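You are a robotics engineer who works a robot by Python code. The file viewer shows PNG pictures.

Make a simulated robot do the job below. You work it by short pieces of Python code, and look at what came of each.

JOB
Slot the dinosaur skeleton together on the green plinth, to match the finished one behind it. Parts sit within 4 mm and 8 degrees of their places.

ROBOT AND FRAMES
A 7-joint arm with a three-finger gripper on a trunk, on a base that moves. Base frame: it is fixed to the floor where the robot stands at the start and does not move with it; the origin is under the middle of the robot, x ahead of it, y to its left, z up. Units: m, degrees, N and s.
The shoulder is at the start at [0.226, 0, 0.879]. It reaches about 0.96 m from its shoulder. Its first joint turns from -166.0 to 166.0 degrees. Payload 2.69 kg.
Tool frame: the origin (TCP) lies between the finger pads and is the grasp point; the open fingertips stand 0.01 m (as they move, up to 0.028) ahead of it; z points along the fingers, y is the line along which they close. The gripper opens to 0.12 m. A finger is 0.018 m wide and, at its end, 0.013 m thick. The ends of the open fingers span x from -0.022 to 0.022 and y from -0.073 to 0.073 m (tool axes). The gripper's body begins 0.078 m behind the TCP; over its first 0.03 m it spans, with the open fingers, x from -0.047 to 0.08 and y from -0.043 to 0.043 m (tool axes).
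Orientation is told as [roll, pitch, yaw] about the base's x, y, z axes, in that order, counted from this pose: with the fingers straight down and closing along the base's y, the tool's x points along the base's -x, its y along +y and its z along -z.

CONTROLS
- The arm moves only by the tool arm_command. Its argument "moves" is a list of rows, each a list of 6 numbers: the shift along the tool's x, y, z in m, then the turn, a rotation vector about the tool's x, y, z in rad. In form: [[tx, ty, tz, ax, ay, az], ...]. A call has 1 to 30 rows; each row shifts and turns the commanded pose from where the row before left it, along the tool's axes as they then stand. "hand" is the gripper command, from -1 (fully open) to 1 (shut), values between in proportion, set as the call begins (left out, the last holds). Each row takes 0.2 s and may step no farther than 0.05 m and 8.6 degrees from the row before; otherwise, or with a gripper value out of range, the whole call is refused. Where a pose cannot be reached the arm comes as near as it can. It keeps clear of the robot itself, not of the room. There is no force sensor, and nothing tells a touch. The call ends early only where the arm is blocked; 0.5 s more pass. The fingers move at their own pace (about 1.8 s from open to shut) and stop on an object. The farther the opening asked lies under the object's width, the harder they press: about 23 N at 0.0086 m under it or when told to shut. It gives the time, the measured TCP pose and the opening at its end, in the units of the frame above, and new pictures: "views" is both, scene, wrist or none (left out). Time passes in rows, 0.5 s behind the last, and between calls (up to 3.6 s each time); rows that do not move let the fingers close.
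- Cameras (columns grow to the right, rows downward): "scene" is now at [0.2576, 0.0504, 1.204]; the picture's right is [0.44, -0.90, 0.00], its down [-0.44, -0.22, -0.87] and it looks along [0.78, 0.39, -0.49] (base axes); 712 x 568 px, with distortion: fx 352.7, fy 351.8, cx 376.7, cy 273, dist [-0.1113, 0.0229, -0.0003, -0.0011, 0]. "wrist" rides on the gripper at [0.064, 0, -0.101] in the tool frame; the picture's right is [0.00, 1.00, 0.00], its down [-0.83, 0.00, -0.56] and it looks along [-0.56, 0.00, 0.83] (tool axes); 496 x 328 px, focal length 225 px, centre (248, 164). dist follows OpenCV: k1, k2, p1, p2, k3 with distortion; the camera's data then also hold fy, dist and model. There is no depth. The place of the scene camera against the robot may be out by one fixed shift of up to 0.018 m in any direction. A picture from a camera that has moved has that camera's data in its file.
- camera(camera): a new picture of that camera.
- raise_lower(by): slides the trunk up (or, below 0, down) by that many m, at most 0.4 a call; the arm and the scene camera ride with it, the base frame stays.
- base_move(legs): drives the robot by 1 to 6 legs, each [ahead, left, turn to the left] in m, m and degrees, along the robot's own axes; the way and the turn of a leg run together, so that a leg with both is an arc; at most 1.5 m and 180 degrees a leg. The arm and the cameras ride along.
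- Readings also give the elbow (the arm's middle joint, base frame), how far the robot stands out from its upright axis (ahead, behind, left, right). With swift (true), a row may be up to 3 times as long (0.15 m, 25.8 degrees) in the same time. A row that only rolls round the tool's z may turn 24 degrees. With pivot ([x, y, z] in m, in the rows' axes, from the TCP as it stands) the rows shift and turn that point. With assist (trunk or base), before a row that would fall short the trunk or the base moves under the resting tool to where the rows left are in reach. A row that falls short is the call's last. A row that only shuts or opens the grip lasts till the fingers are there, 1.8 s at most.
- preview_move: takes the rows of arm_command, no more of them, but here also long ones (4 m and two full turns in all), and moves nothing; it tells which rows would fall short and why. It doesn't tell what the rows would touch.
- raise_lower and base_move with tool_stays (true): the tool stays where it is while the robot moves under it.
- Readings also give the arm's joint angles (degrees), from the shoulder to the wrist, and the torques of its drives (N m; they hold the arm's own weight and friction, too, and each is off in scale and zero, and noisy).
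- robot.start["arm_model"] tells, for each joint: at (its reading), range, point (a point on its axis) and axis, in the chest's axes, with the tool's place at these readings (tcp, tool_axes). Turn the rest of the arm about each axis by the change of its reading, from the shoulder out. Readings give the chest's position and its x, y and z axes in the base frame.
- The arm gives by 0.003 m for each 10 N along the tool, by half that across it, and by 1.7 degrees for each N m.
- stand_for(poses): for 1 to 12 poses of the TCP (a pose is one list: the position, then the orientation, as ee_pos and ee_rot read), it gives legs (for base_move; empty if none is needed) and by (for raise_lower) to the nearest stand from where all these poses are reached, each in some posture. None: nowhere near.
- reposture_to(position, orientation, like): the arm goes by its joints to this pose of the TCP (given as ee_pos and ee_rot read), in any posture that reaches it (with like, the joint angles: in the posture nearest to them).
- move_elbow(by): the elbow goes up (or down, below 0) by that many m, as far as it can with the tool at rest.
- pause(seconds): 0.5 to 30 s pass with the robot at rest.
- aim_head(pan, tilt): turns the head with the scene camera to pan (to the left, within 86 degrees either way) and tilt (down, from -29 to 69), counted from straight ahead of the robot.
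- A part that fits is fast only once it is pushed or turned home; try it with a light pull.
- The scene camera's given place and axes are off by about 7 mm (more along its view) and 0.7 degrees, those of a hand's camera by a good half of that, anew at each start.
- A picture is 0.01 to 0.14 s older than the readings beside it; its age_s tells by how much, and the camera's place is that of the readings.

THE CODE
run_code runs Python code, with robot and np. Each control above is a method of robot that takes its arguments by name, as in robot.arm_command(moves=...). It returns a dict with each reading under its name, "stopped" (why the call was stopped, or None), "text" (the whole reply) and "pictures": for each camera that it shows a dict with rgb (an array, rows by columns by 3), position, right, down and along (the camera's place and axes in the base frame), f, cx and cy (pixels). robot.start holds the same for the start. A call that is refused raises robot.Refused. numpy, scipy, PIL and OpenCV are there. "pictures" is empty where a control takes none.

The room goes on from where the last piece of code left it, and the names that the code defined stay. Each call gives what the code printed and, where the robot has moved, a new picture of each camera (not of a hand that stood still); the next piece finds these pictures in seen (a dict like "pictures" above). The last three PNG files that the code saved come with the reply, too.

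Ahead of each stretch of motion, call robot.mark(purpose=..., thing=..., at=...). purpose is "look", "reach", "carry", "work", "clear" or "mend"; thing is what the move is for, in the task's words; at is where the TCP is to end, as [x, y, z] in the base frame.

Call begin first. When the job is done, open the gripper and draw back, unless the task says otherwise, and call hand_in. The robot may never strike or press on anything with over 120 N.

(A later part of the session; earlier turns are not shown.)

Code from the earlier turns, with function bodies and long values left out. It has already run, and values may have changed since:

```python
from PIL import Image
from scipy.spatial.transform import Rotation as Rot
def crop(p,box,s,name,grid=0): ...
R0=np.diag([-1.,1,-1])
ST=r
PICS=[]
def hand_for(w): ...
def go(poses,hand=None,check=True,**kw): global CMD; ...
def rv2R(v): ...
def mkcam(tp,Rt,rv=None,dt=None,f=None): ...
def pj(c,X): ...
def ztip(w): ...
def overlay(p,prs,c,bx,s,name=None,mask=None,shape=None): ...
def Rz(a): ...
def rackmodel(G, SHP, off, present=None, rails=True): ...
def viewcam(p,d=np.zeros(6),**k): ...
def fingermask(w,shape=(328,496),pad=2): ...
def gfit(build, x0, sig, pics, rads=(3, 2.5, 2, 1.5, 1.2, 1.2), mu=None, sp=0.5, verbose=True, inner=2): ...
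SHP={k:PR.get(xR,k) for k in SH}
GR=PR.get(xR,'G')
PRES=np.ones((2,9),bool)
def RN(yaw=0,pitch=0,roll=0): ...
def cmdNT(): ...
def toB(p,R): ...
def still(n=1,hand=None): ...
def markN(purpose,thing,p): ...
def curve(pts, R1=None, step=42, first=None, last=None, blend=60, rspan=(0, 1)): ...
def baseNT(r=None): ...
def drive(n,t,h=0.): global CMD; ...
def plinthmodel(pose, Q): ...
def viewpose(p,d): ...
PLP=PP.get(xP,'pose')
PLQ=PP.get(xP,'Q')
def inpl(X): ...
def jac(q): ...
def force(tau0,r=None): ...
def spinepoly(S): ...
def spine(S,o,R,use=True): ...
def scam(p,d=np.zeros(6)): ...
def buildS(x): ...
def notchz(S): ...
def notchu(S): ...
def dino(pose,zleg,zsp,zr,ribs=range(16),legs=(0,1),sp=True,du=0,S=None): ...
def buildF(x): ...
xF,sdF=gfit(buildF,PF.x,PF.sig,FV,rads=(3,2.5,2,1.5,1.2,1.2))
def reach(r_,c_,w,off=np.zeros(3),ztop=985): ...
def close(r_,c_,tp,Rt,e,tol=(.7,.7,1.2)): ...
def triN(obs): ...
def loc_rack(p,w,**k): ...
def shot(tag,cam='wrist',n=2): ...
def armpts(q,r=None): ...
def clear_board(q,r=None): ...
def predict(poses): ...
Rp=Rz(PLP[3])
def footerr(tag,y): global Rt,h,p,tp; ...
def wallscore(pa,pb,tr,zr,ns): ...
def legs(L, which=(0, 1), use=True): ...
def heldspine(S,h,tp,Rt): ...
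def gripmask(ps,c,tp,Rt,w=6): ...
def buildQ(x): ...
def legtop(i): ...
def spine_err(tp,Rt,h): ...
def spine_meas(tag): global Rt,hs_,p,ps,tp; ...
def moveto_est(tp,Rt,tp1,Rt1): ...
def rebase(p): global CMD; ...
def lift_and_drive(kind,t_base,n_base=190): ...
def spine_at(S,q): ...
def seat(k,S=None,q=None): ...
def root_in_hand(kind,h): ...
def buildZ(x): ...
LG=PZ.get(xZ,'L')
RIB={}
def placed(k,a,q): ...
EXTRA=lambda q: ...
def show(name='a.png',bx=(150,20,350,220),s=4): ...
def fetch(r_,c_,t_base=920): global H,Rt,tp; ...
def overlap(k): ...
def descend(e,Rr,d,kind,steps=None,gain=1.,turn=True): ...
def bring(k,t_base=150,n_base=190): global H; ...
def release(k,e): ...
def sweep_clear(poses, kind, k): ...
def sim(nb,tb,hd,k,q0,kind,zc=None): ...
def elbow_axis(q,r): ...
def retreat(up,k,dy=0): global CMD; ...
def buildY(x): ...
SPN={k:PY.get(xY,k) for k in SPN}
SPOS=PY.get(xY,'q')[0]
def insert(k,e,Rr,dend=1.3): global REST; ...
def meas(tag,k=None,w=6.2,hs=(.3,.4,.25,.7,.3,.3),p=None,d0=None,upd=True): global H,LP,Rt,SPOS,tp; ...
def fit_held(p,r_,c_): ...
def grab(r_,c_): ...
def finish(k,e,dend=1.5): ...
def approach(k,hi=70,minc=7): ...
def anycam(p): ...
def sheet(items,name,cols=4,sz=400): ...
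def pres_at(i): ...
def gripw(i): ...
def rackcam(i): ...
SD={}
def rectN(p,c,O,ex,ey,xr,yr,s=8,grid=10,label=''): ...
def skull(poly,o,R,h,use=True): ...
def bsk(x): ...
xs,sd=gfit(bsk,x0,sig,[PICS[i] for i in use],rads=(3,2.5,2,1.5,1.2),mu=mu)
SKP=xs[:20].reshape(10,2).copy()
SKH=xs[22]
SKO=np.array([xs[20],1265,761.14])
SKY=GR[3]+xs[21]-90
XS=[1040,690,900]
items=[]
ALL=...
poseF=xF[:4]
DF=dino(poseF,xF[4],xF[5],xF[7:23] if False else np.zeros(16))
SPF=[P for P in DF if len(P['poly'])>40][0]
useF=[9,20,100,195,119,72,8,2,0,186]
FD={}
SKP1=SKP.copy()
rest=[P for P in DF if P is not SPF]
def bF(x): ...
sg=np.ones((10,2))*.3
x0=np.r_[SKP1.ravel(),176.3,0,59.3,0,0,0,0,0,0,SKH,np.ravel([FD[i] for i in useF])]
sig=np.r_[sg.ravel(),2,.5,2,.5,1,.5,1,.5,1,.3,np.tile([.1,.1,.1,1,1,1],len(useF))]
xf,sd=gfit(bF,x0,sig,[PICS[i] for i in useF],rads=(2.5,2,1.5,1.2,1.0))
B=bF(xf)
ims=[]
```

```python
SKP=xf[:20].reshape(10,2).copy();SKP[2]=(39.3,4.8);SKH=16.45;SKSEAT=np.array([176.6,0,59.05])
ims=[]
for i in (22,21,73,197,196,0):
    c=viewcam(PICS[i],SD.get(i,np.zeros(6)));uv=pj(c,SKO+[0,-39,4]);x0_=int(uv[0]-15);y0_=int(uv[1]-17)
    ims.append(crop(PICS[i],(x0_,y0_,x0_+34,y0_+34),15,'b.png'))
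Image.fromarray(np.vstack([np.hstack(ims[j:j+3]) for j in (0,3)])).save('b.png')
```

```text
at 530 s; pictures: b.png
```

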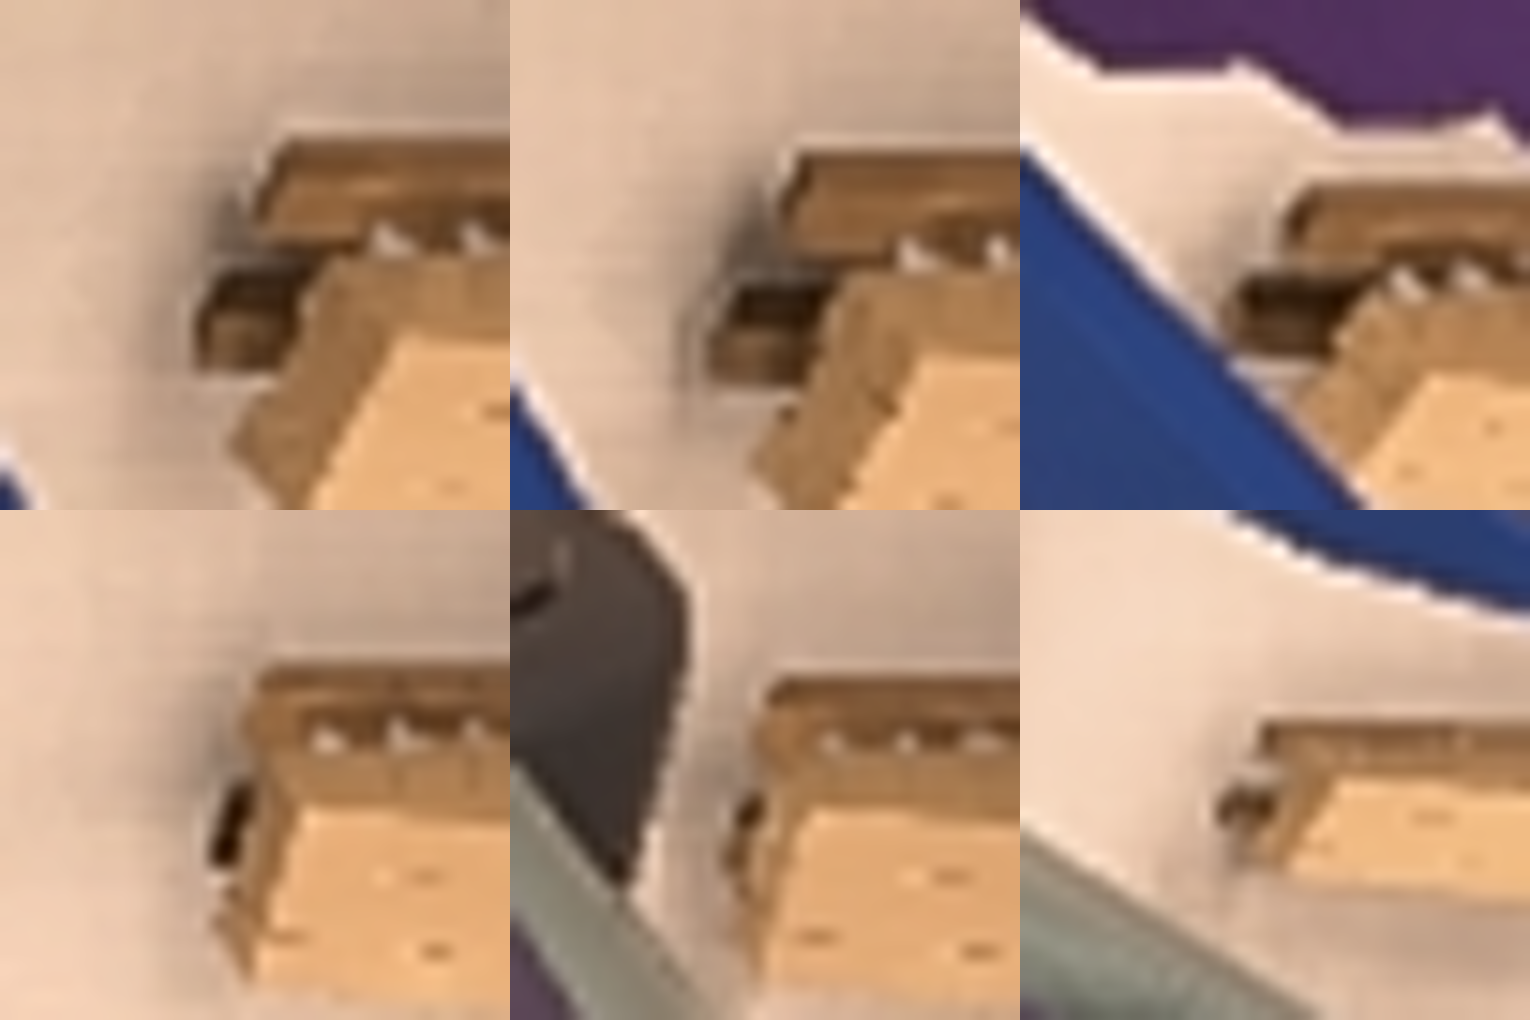

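```python
GU,GZS=-12.,35.
RSK=Rz(SKY);g=SKO+RSK@[GU,0,GZS];print(g,SKY,ztip(16.4),ztip(34))
def skull_tray(q=np.zeros(3)): return skull(SKP,SKO+[q[0],q[1],0],Rz(SKY+q[2]),SKH)
def loc_skull(p,w,ss=(.2,.2,.2)):
    p['mask']=fingermask(w,pad=1);prs=rackmodel(GR,SHP,np.zeros((2,9,3)),PRES);best=None
    b=lambda x:[(prs+[skull_tray(x[6:])],viewcam(p,x[:6]))]
    for d0 in ([0,0,0],[1,1.5,-1.5]):
        x,sd=gfit(b,np.r_[0,0,0,d0,0,0,0],[.15,.15,.3,3,3,3,*ss],[p],rads=(4,3,2.5,2,1.5,1.2,1.2),mu=np.zeros(9),verbose=False);rr=gfit.last['rr'];sc=(np.abs(rr)<.5).sum()
        if best is None or sc>best[0]: best=(sc,x,np.median(np.abs(rr)),sd)
    x=best[1];tp,Rt=viewpose(p,x[:6]);p['B']=b(x)[0];P=p['B'][0][-1]
    h=np.r_[Rt.T@(P['o']-tp),np.degrees(Rot.from_matrix(Rt.T@P['R']@R0.T).as_rotvec())]
    print('skull in tool',h.round(2),'x',x.round(2),'sd',best[3].round(2),'med',best[2].round(2),'inl',best[0]);return tp,Rt,h
markN("reach","skull in the tray",g)
drive(200,1020);rebase(shot('at rack'))
poses=curve([[g[0],g[1],g[2]+130],g+[0,0,32]],RN(SKY),last=7,blend=70,rspan=(0,.8));print(len(poses))
assert predict(poses+[toB(g,RN(SKY))])>110
go(poses,hand=hand_for(.036));p=shot('skull pre');tp,Rt,h=loc_skull(p,ST['grip_width']*1000)
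LP=p;show(bx=(170,20,330,200),s=5)
```

```text
[ 960.8916 1277.      796.14  ] -90.04733725383383 28.536198306784573 29.29780697535652
t 537.2 base [ 198.  1007.4   -0.1] tool [ 933.1 1054.  1049.1] vs [ 933.7 1053.4 1050. ] ang [-0.2 -0.1 -4.4] [-0.   0.  -4.3] grip 0.0098 
15
predicted q [  13.  101. -102.   80.  -77.   80.  -25.] elbow [ 780.  969. 1088.] least distance of arm axis to board 267
t 540.7 NT [0.9605 1.2752 0.8286] err mm [-0.4 -1.8  0.5] rot [-0.1, -0.1, -79.4] grip 0.036 q [13.2, 102.7, -100.2, 80.0, -75.6, 82.5, -25.1] elbow [0.78 0.96 1.1 ] 
skull in tool [-11.68   0.8   66.33   0.07   0.18   0.29] x [ 0.05 -0.14 -0.03  0.68  0.86 -1.91  0.1   0.01 -0.03] sd [0.04 0.05 0.03 0.11 0.07 0.18 0.1  0.09 0.12] med 0.15 inl 1863
at 541 s; pictures: scene, wrist, a.png
```

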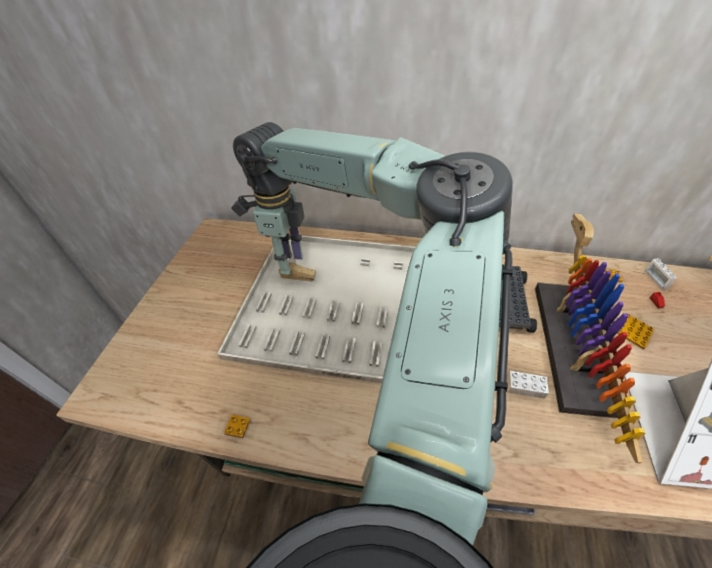

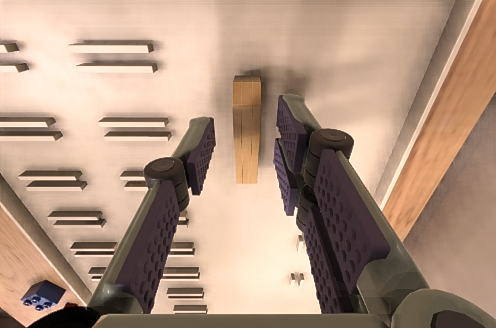

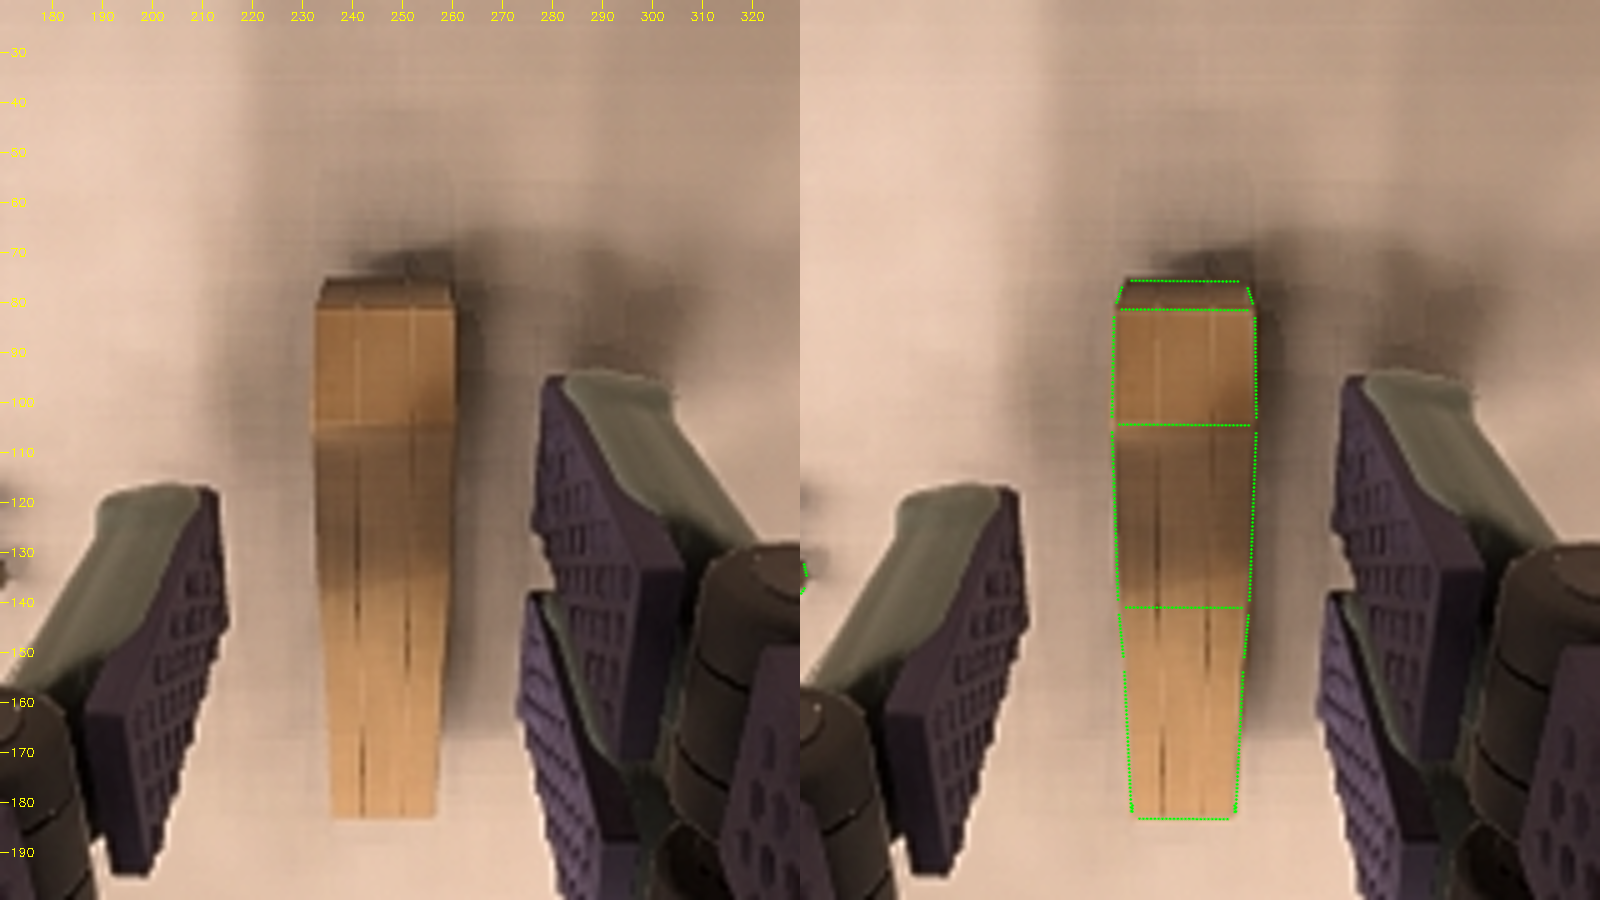

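```python
GZS=37.;g=SKO+RSK@[GU,0,GZS]
c1,R1=moveto_est(tp,Rt,g,Rt)
go([toB(c1+[0,0,z],R1) for z in (21,10,3,0)],check=False)
still(2,hand=1.0)
p=shot('skull held');tp,Rt,HS=loc_skull(p,ST['grip_width']*1000,ss=(1.5,.5,1.))
LP=p;show(bx=(170,20,330,240),s=4)
```

```text
t 541.8 NT [0.9619 1.274  0.7981] err mm [ 0.2 -3.1 -0.7] rot [-0.1, -0.1, -79.4] grip 0.036 q [13.1, 100.4, -102.0, 79.8, -77.5, 80.3, -25.2] elbow [0.78 0.97 1.09] 
t 543.0 NT [0.962  1.274  0.7981] err mm [ 0.3 -3.1 -0.7] rot [0.1, -0.1, -79.9] grip 0.0163 q [13.1, 100.4, -102.1, 79.8, -77.4, 80.3, -24.7] elbow [0.78 0.97 1.09] 
skull in tool [-9.74 -4.68 35.74 -0.05  0.1  -0.02] x [ 0.05  0.   -0.01 -0.18  0.98 -2.1  -2.73  0.25 -0.18] sd [0.05 0.05 0.03 0.09 0.06 0.12 0.11 0.12 0.15] med 0.2 inl 1913
at 543 s; pictures: scene, wrist, a.png
```

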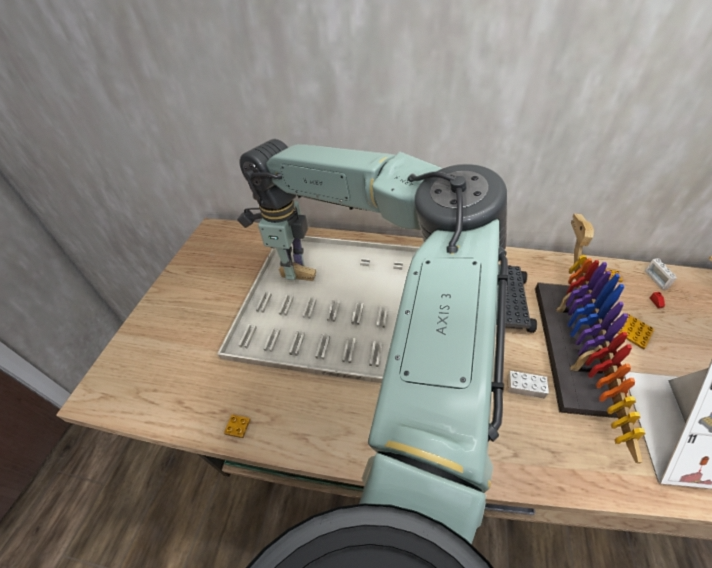

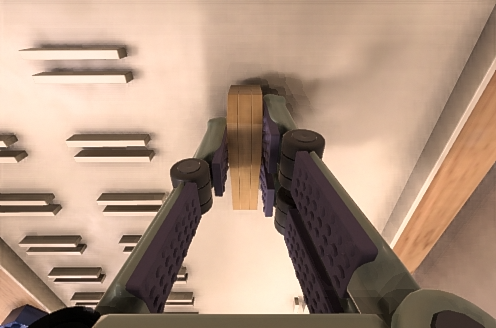

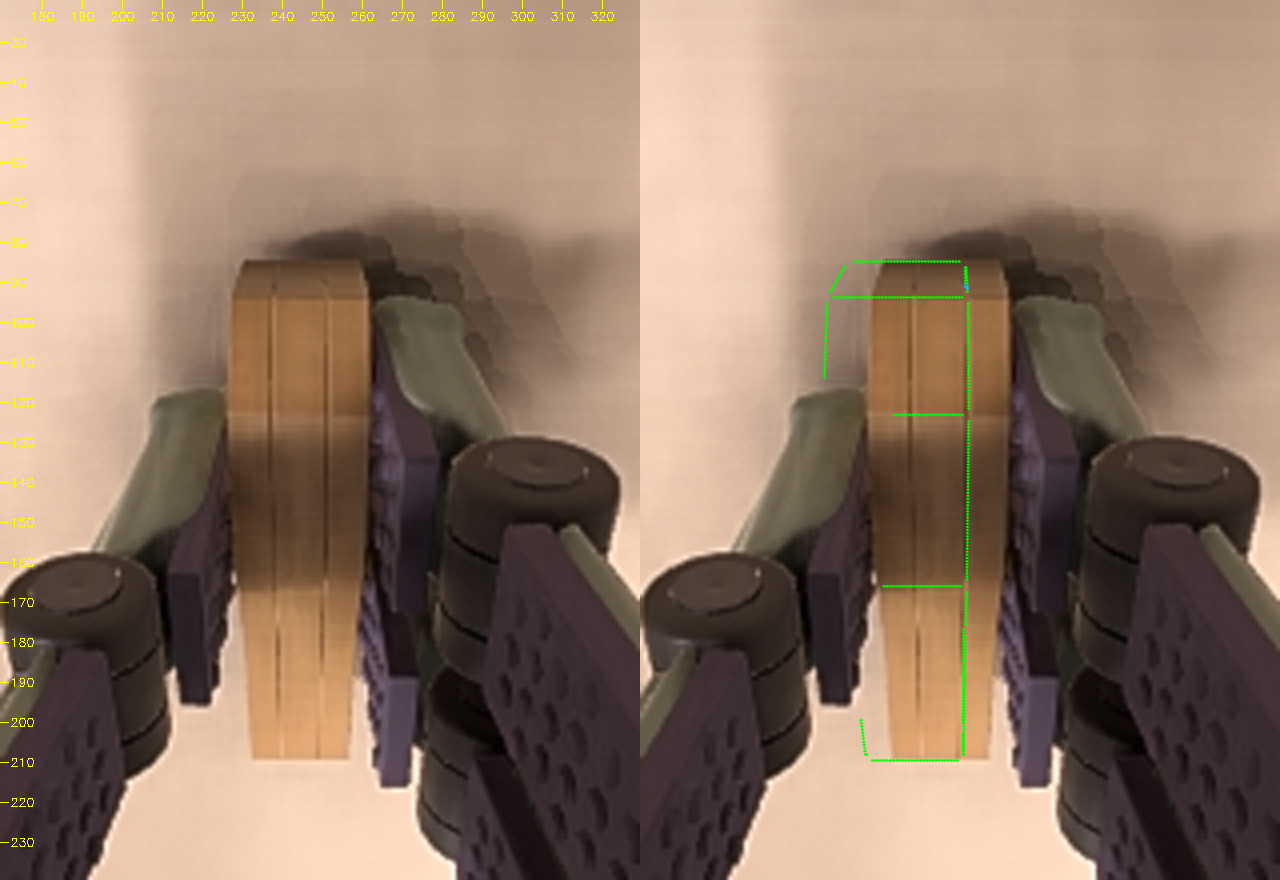

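```python
def heldS(h,tp,Rt): return skull(SKP,tp+Rt@h[:3],Rt@rv2R(h[3:])@R0,SKH)
p['mask']=fingermask(16.4,pad=0);prs=rackmodel(GR,SHP,np.zeros((2,9,3)),PRES)
def b(x):
    tp,Rt=viewpose(p,x[:6]);return [(prs+[heldS(x[6:],tp,Rt)],mkcam(tp,Rt))]
x,sd=gfit(b,np.r_[0,0,0,-.2,1,-2,-9.7,0,35.7,0,0,0],[.15,.15,.3,3,3,3,1,.5,1,.5,.5,.5],[p],rads=(2.5,2,1.5,1.2,1.2))
print(x.round(2),sd.round(2));HS=x[6:].copy();tp,Rt=viewpose(p,x[:6]);P=heldS(HS,tp,Rt);print(P['o']-SKO,Rot.from_matrix(RSK.T@P['R']).as_euler('xyz',degrees=True))
p['B']=b(x)[0];LP=p;show(bx=(190,60,300,230),s=6)
```

```text
2.5 2229 med 0.224 | 2 2204 med 0.212 | 1.5 2195 med 0.207 | 1.2 2180 med 0.197 | 1.2 2177 med 0.197 | 
[ 0.06  0.01 -0.01 -0.18  0.97 -2.13 -9.56 -0.03 35.46  0.16  0.68  0.5 ] [0.05 0.05 0.03 0.09 0.06 0.13 0.2  0.15 0.3  0.36 0.22 0.12]
[1.9085 0.4068 0.2466] [-0.2232  0.5855 -0.6946]
at 543 s; pictures: a.png
```

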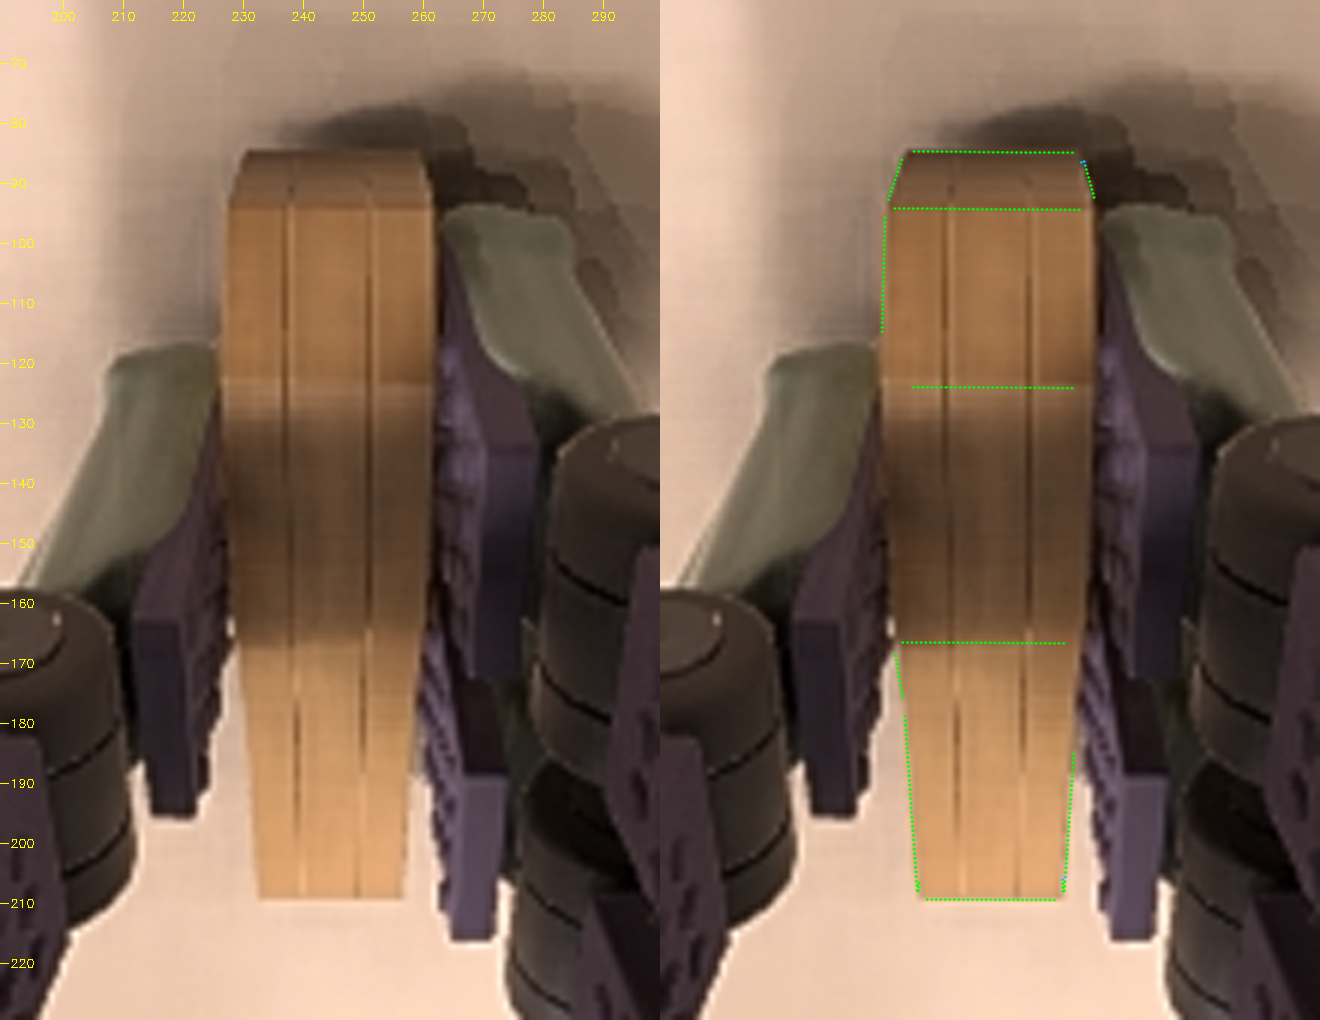

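```python
HS=np.array([-9.72,-.03,35.72,.1,.15,.45])
NECK=np.array([161.6,0,72.35]);SOCK=np.array([-15.,0,13.3])
def skseat(q=None):
    P=spine_at(SPN,SPOS if q is None else q);return P['o']+P['R']@SKSEAT,P['R']
def measS(tag,w=16.4,hs=(.2,.15,.2,.25,.2,.2),p=None,d0=None,upd=True,ss=(.5,.7,.4,.5,.8,.4),rads=(3,2.5,2,1.5,1.2,1.2,1.0)):
    global tp,Rt,HS,SPOS,LP
    p=p or shot(tag);p['mask']=fingermask(w,pad=0);ks=sorted(RIB);base=plinthmodel(PLP,PLQ)
    def b(x):
        tp,Rt=viewpose(p,x[:6]);q=x[6:12]
        return [(base+legs(LG)+[spine_at(SPN,q)]+[placed(j,x[18+3*i:21+3*i],q) for i,j in enumerate(ks)]+[heldS(x[12:18],tp,Rt)],mkcam(tp,Rt))]
    x0=np.r_[np.zeros(6) if d0 is None else d0,SPOS,HS,np.ravel([RIB[j] for j in ks])];mu=x0.copy();mu[:6]=0;mu[18:]*=.5
    sig=np.r_[.15,.15,.2,2,2,1.5,ss,hs,np.tile([.5,.5,.4],len(ks))]
    x,sd=gfit(b,x0,sig,[p],rads=rads,mu=mu,verbose=False)
    tp,Rt=viewpose(p,x[:6]);q=x[6:12];p['B']=b(x)[0];p['x']=x;LP=p;measS.med=np.median(np.abs(gfit.last['rr']))
    if upd: SPOS=q.copy();HS=x[12:18].copy()
    S=p['B'][0][-1];P=spine_at(SPN,q)
    e=P['R'].T@(S['o']+S['R']@(SOCK*[1,1,0])-P['o'])-(NECK-[0,0,SOCK[2]]);Rr=Rot.from_matrix(P['R'].T@S['R']).as_euler('xyz',degrees=True)
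    print(' ',tag,'d',x[:6].round(1),'spine',q.round(2),'neck',(Rp.T@(P['o']+P['R']@NECK-np.array(PLP[:3]))).round(2),'med',measS.med.round(2),'n',len(gfit.last['rr']))
    print('   socket-seat (along, across, up)',e.round(2),'lean',Rr.round(2),'hand',x[12:18].round(2));return e,Rr
so,sR=skseat();Rw=RN(PLP[3]-90);TG=so-Rw@HS[:3];print(TG)
markN("carry","skull onto the neck",TG)
cp,cR=cmdNT();b_=baseNT()
poses=curve([[cp[0],cp[1],930],[b_[0]+740,b_[1]+45,1050]],first=8,blend=85);assert predict(poses)>110
go(poses)
assert .015<ST['grip_width']<.018
drive(198,95);p=shot('skull at plinth');rebase(p);e,Rr=measS('carry',p=p)
show(bx=(100,0,400,260),s=2.7)
```

```text
[983.6841 -30.256  925.2164]
predicted q [ 45. 118. -80.  86. -62. 101. -43.] elbow [ 676.  817. 1202.] least distance of arm axis to board 291
t 545.7 NT [0.9385 1.051  1.0483] err mm [ 0.6 -1.4 -1.7] rot [0.0, 0.0, -79.7] grip 0.0163 q [44.3, 115.7, -78.0, 86.4, -64.5, 102.4, -41.7] elbow [0.68 0.81 1.19] 
t 553.0 base [194.7  83.   -0.8] tool [ 933.4  106.9 1048.5] vs [ 932.5  110.2 1050. ] ang [  0.   -0.1 -91.7] [  0.     0.   -91.24] grip 0.0163 
  carry d [-0.  -0.1  0.1  0.7  0.4  0.6] spine [-0.03 -1.15 49.65 -0.12  0.26  0.15] neck [   0.72 -162.6   122.33] med 0.14 n 1129
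   socket-seat (along, across, up) [-123.7   -80.13  124.1 ] lean [ 0.12  0.12 10.51] hand [-9.62 -0.05 35.65  0.12  0.18  0.36]
at 553 s; pictures: scene, wrist, a.png
```

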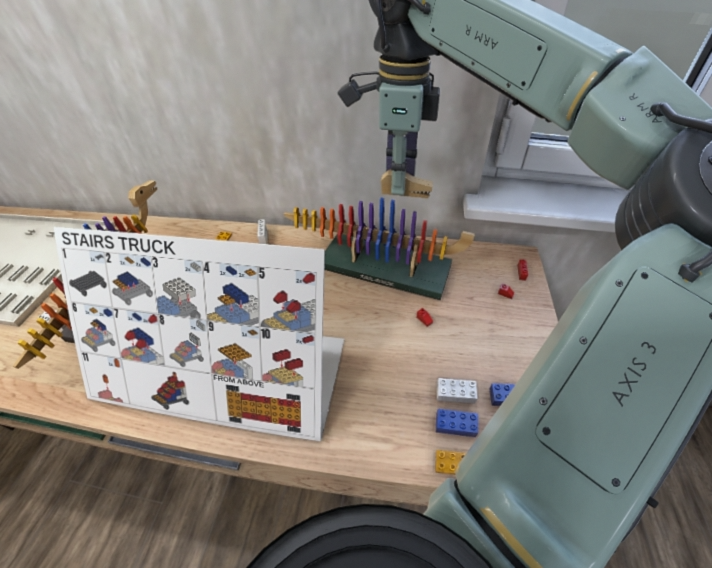

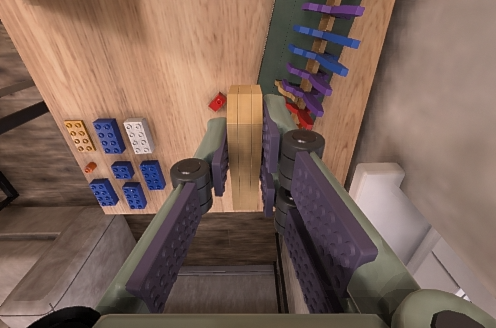

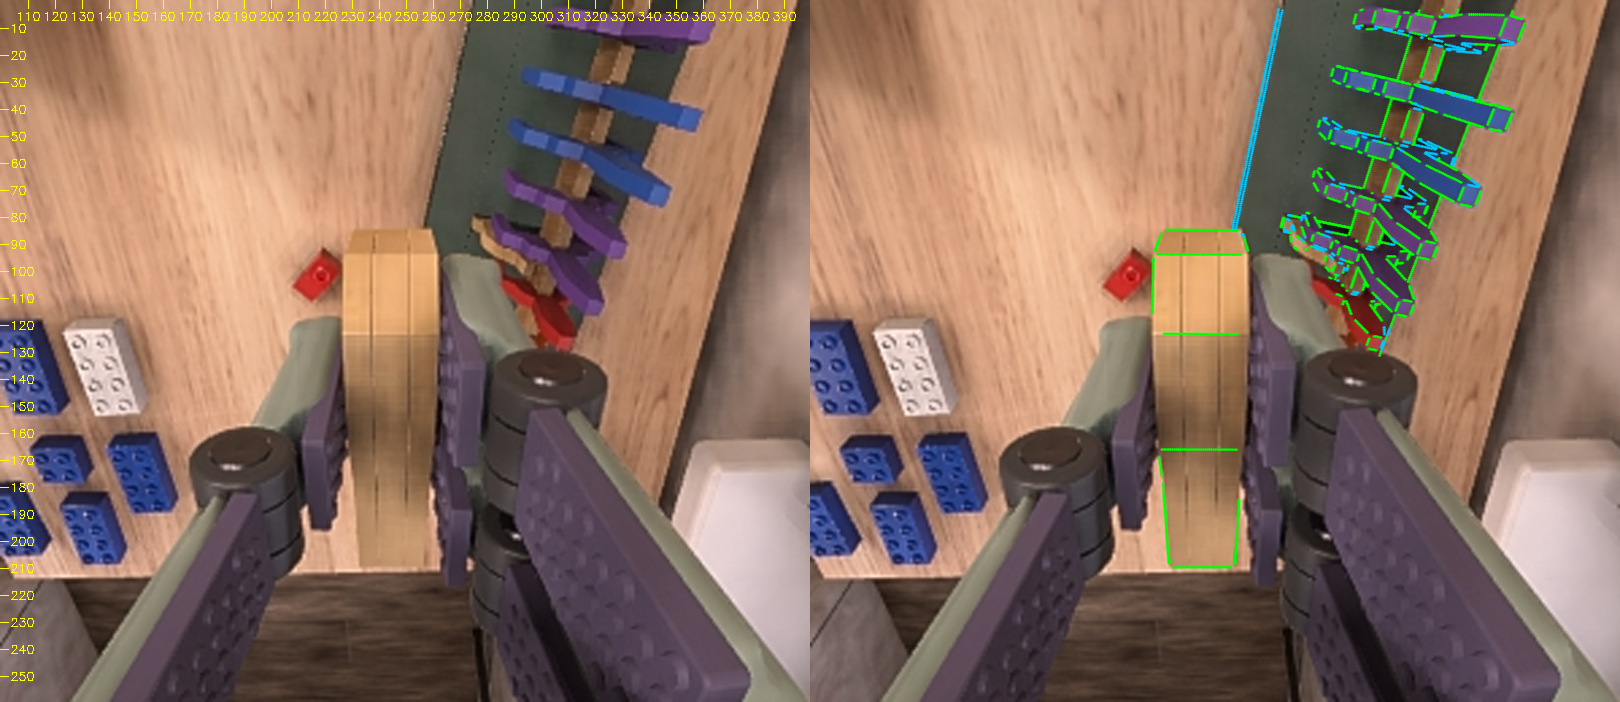

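```python
so,sR=skseat();Rw=sR@(rv2R(HS[3:])@R0).T;Rw=RN(PLP[3]-90+SPOS[5]+HS[5]);TG=so-Rw@HS[:3];tgt=TG+[0,0,21.5]
print(Rot.from_matrix(sR.T@Rw@rv2R(HS[3:])@R0).as_euler('xyz',degrees=True))
poses=curve([tgt+[0,0,55],tgt],Rw,last=6,blend=40,rspan=(0,.7));print(len(poses))
assert predict(poses+[toB(TG,Rw)])>110
go(poses);e,Rr=measS('skull over');show(bx=(170,0,320,130),s=5.3)
ps=shot('skull over','scene');uv=pj(scam(ps),so);crop(ps,(int(uv[0]-70),int(uv[1]-50),int(uv[0]+40),int(uv[1]+40)),9,'b.png');
```

```text
[0.1414 0.3018 0.0009]
7
predicted q [ 53. 105. -88.  82. -75.  94. -49.] elbow [ 655. -177. 1124.] least distance of arm axis to board 294
t 554.9 NT [ 0.9824 -0.0305  0.9478] err mm [-1.2 -0.1  1.2] rot [0.2, -0.1, -91.6] grip 0.0163 q [52.4, 106.5, -86.2, 81.2, -74.4, 96.1, -48.6] elbow [ 0.65 -0.17  1.13] 
  skull over d [ 0.  -0.  -0.   1.3 -0.8 -0.6] spine [-0.34 -0.54 49.65 -0.24  0.55  0.22] neck [   0.99 -161.82  122.68] med 0.15 n 553
   socket-seat (along, across, up) [ 1.32 -1.19 21.93] lean [ 0.52  0.37 -0.19] hand [-9.57 -0.05 35.59  0.13  0.29  0.39]
at 555 s; pictures: scene, wrist, a.png, b.png
```

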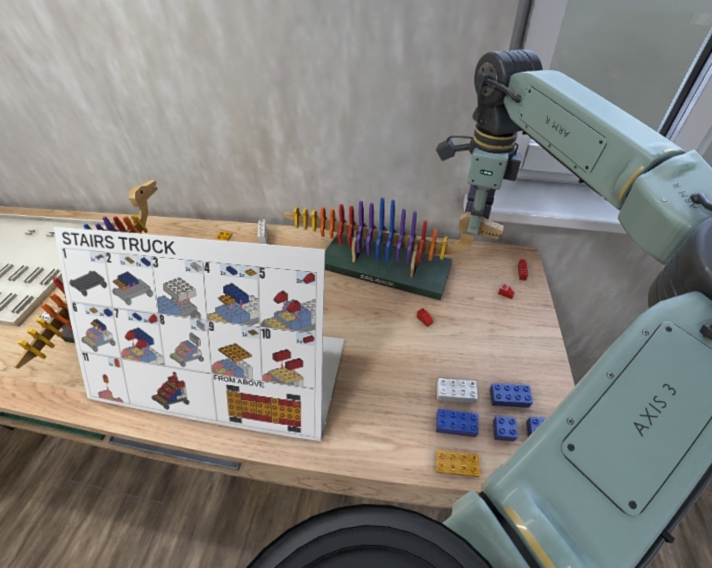

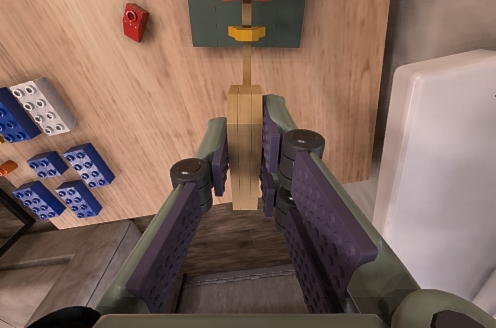

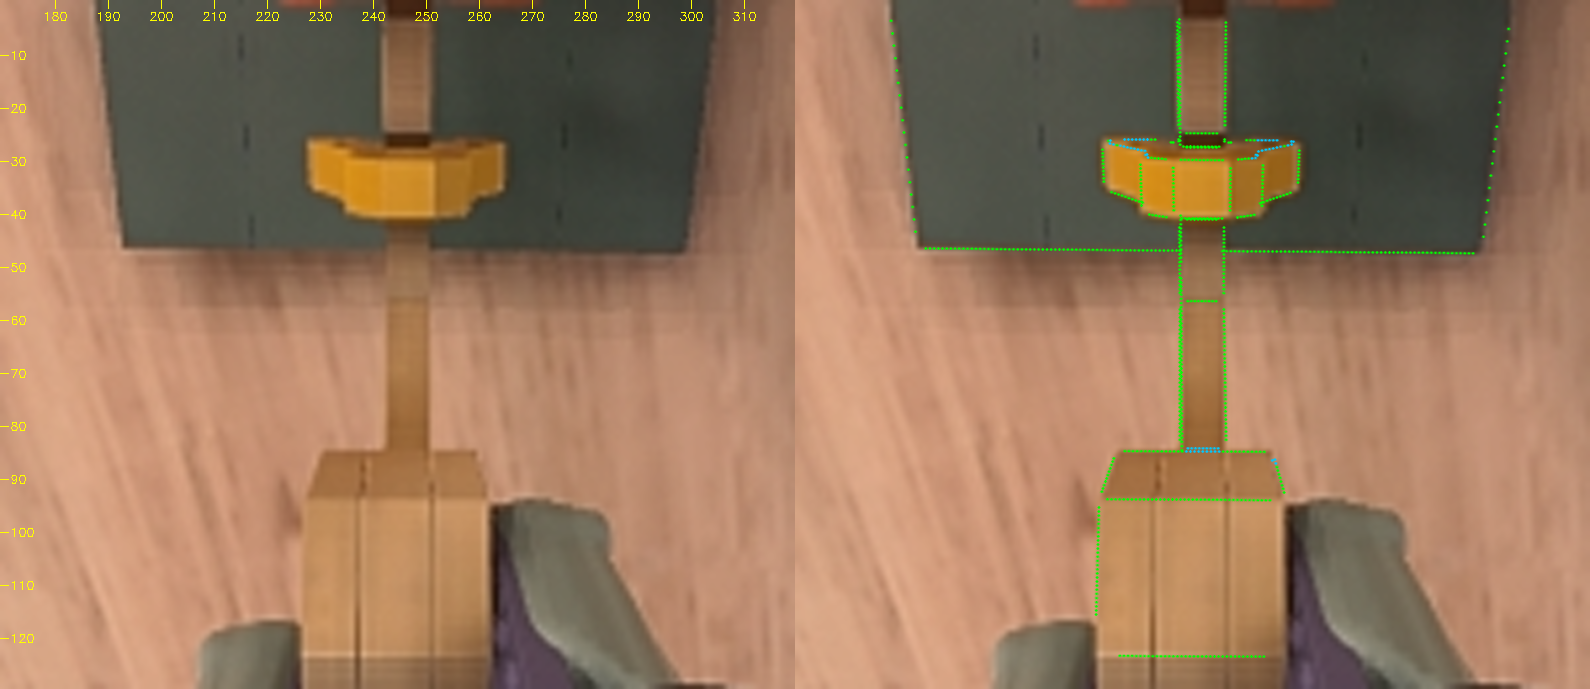

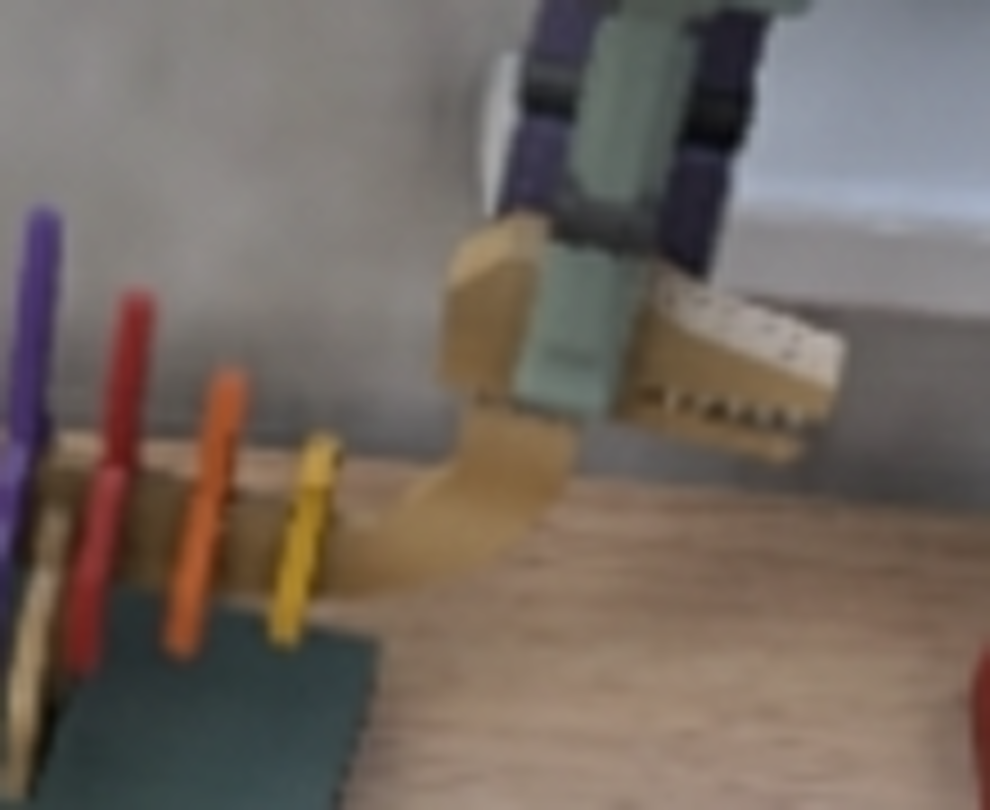

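```python
markN("work","skull onto the neck",TG)
def stepS(e,d,g=(.85,.85),fr=(.55,0)):
    cp,cR=cmdNT();sR=skseat()[1];c1=cp-sR@[e[0]*g[0],e[1]*g[1],0]-[0,0,e[2]-d];D=e[2]-d
    go([toB(c1+[0,0,D*f],cR) for f in fr],check=False)
SPOS[4]=.3
stepS(e,15.6);e,Rr=measS('skull mouth',ss=(.4,.4,.25,.2,.25,.25));show(bx=(170,0,320,130),s=5.3)
```

```text
t 555.6 NT [ 0.9835 -0.0281  0.9409] err mm [-1.4  1.5  0.6] rot [0.3, -0.1, -91.6] grip 0.0163 q [52.1, 106.0, -86.6, 81.4, -74.8, 95.6, -48.3] elbow [ 0.65 -0.18  1.13] 
  skull mouth d [-0.   0.   0.   1.4 -0.2  0.1] spine [-0.24 -0.5  49.65 -0.19  0.19  0.27] neck [   0.76 -161.86  122.54] med 0.13 n 569
   socket-seat (along, across, up) [-1.31 -0.11 15.79] lean [ 0.18  0.28 -0.15] hand [-9.51 -0.05 35.53  0.15  0.34  0.39]
at 556 s; pictures: scene, wrist, a.png
```

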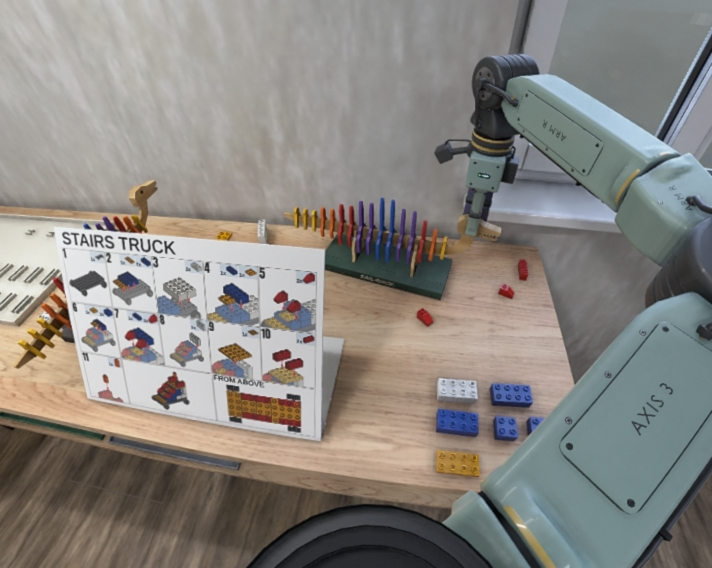

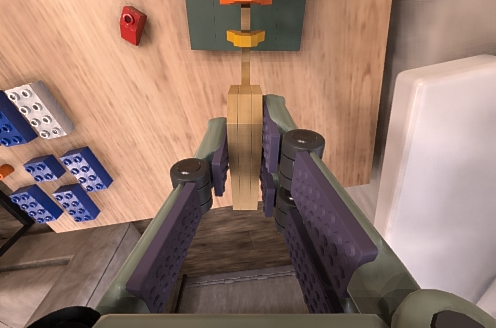

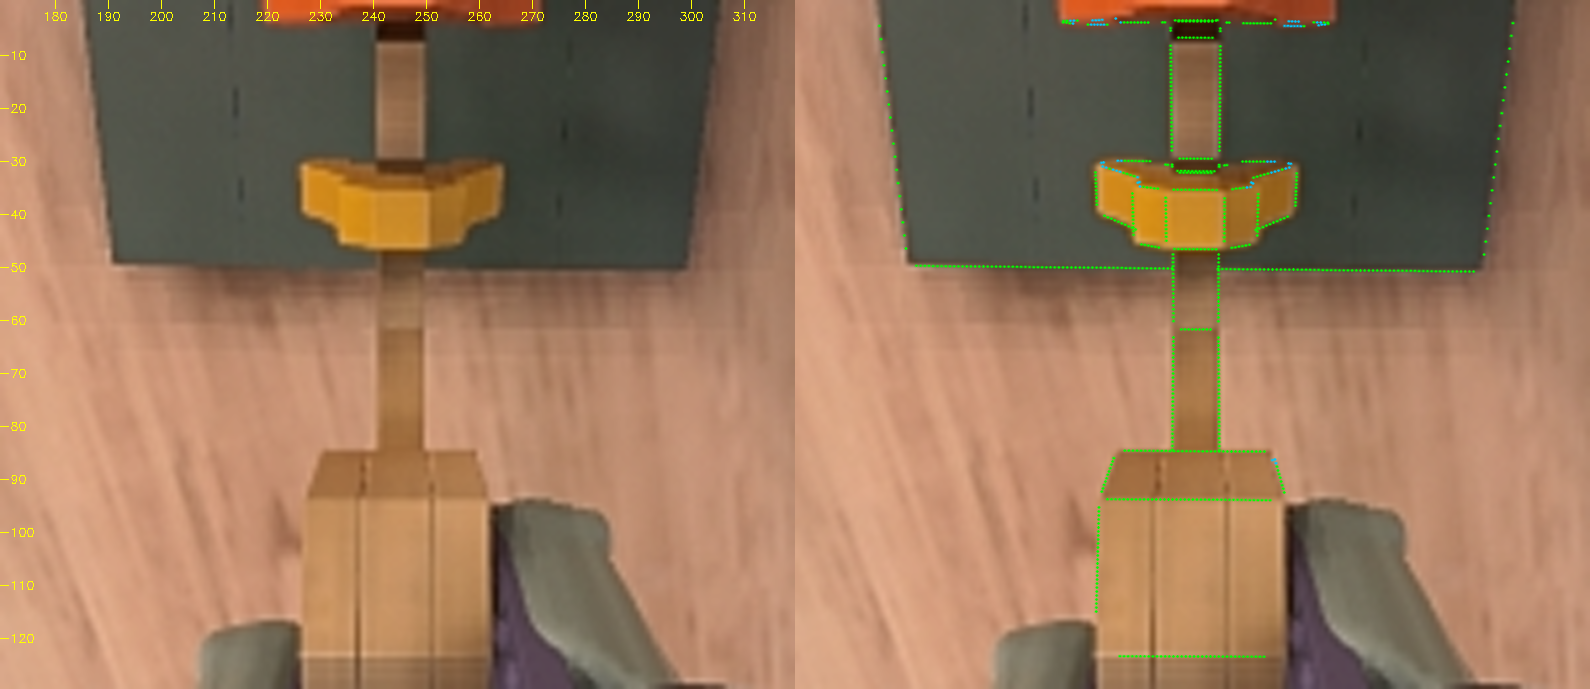

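```python
RESTS=SPOS.copy();tau0=ST['joint torques']
stepS(e,10.8,g=(.6,.8),fr=(.55,0));e,Rr=measS('skull enter',ss=(.5,.7,.5,.8,.5,.4));show(bx=(170,0,320,130),s=5.3);print(force(tau0))
ps=shot('skull enter','scene');uv=pj(scam(ps),so);crop(ps,(int(uv[0]-200),int(uv[1]-60),int(uv[0]+40),int(uv[1]+60)),6,'b.png');
```

```text
t 556.3 NT [ 0.9831 -0.0299  0.9356] err mm [-1.7  0.4  0.3] rot [0.3, -0.1, -91.6] grip 0.0163 q [52.4, 105.7, -86.8, 81.8, -75.0, 95.2, -48.3] elbow [ 0.66 -0.18  1.13] 
  skull enter d [ 0.   0.   0.   1.   0.7 -0.3] spine [-0.13 -0.6  49.66 -0.03 -0.6   0.39] neck [   0.21 -162.16  122.1 ] med 0.15 n 580
   socket-seat (along, across, up) [ 0.11  0.07 11.37] lean [-0.67  0.27 -0.26] hand [-9.47 -0.05 35.48  0.17  0.38  0.4 ]
[-0.5 -0.7  0.3]
at 556 s; pictures: scene, wrist, a.png, b.png
```

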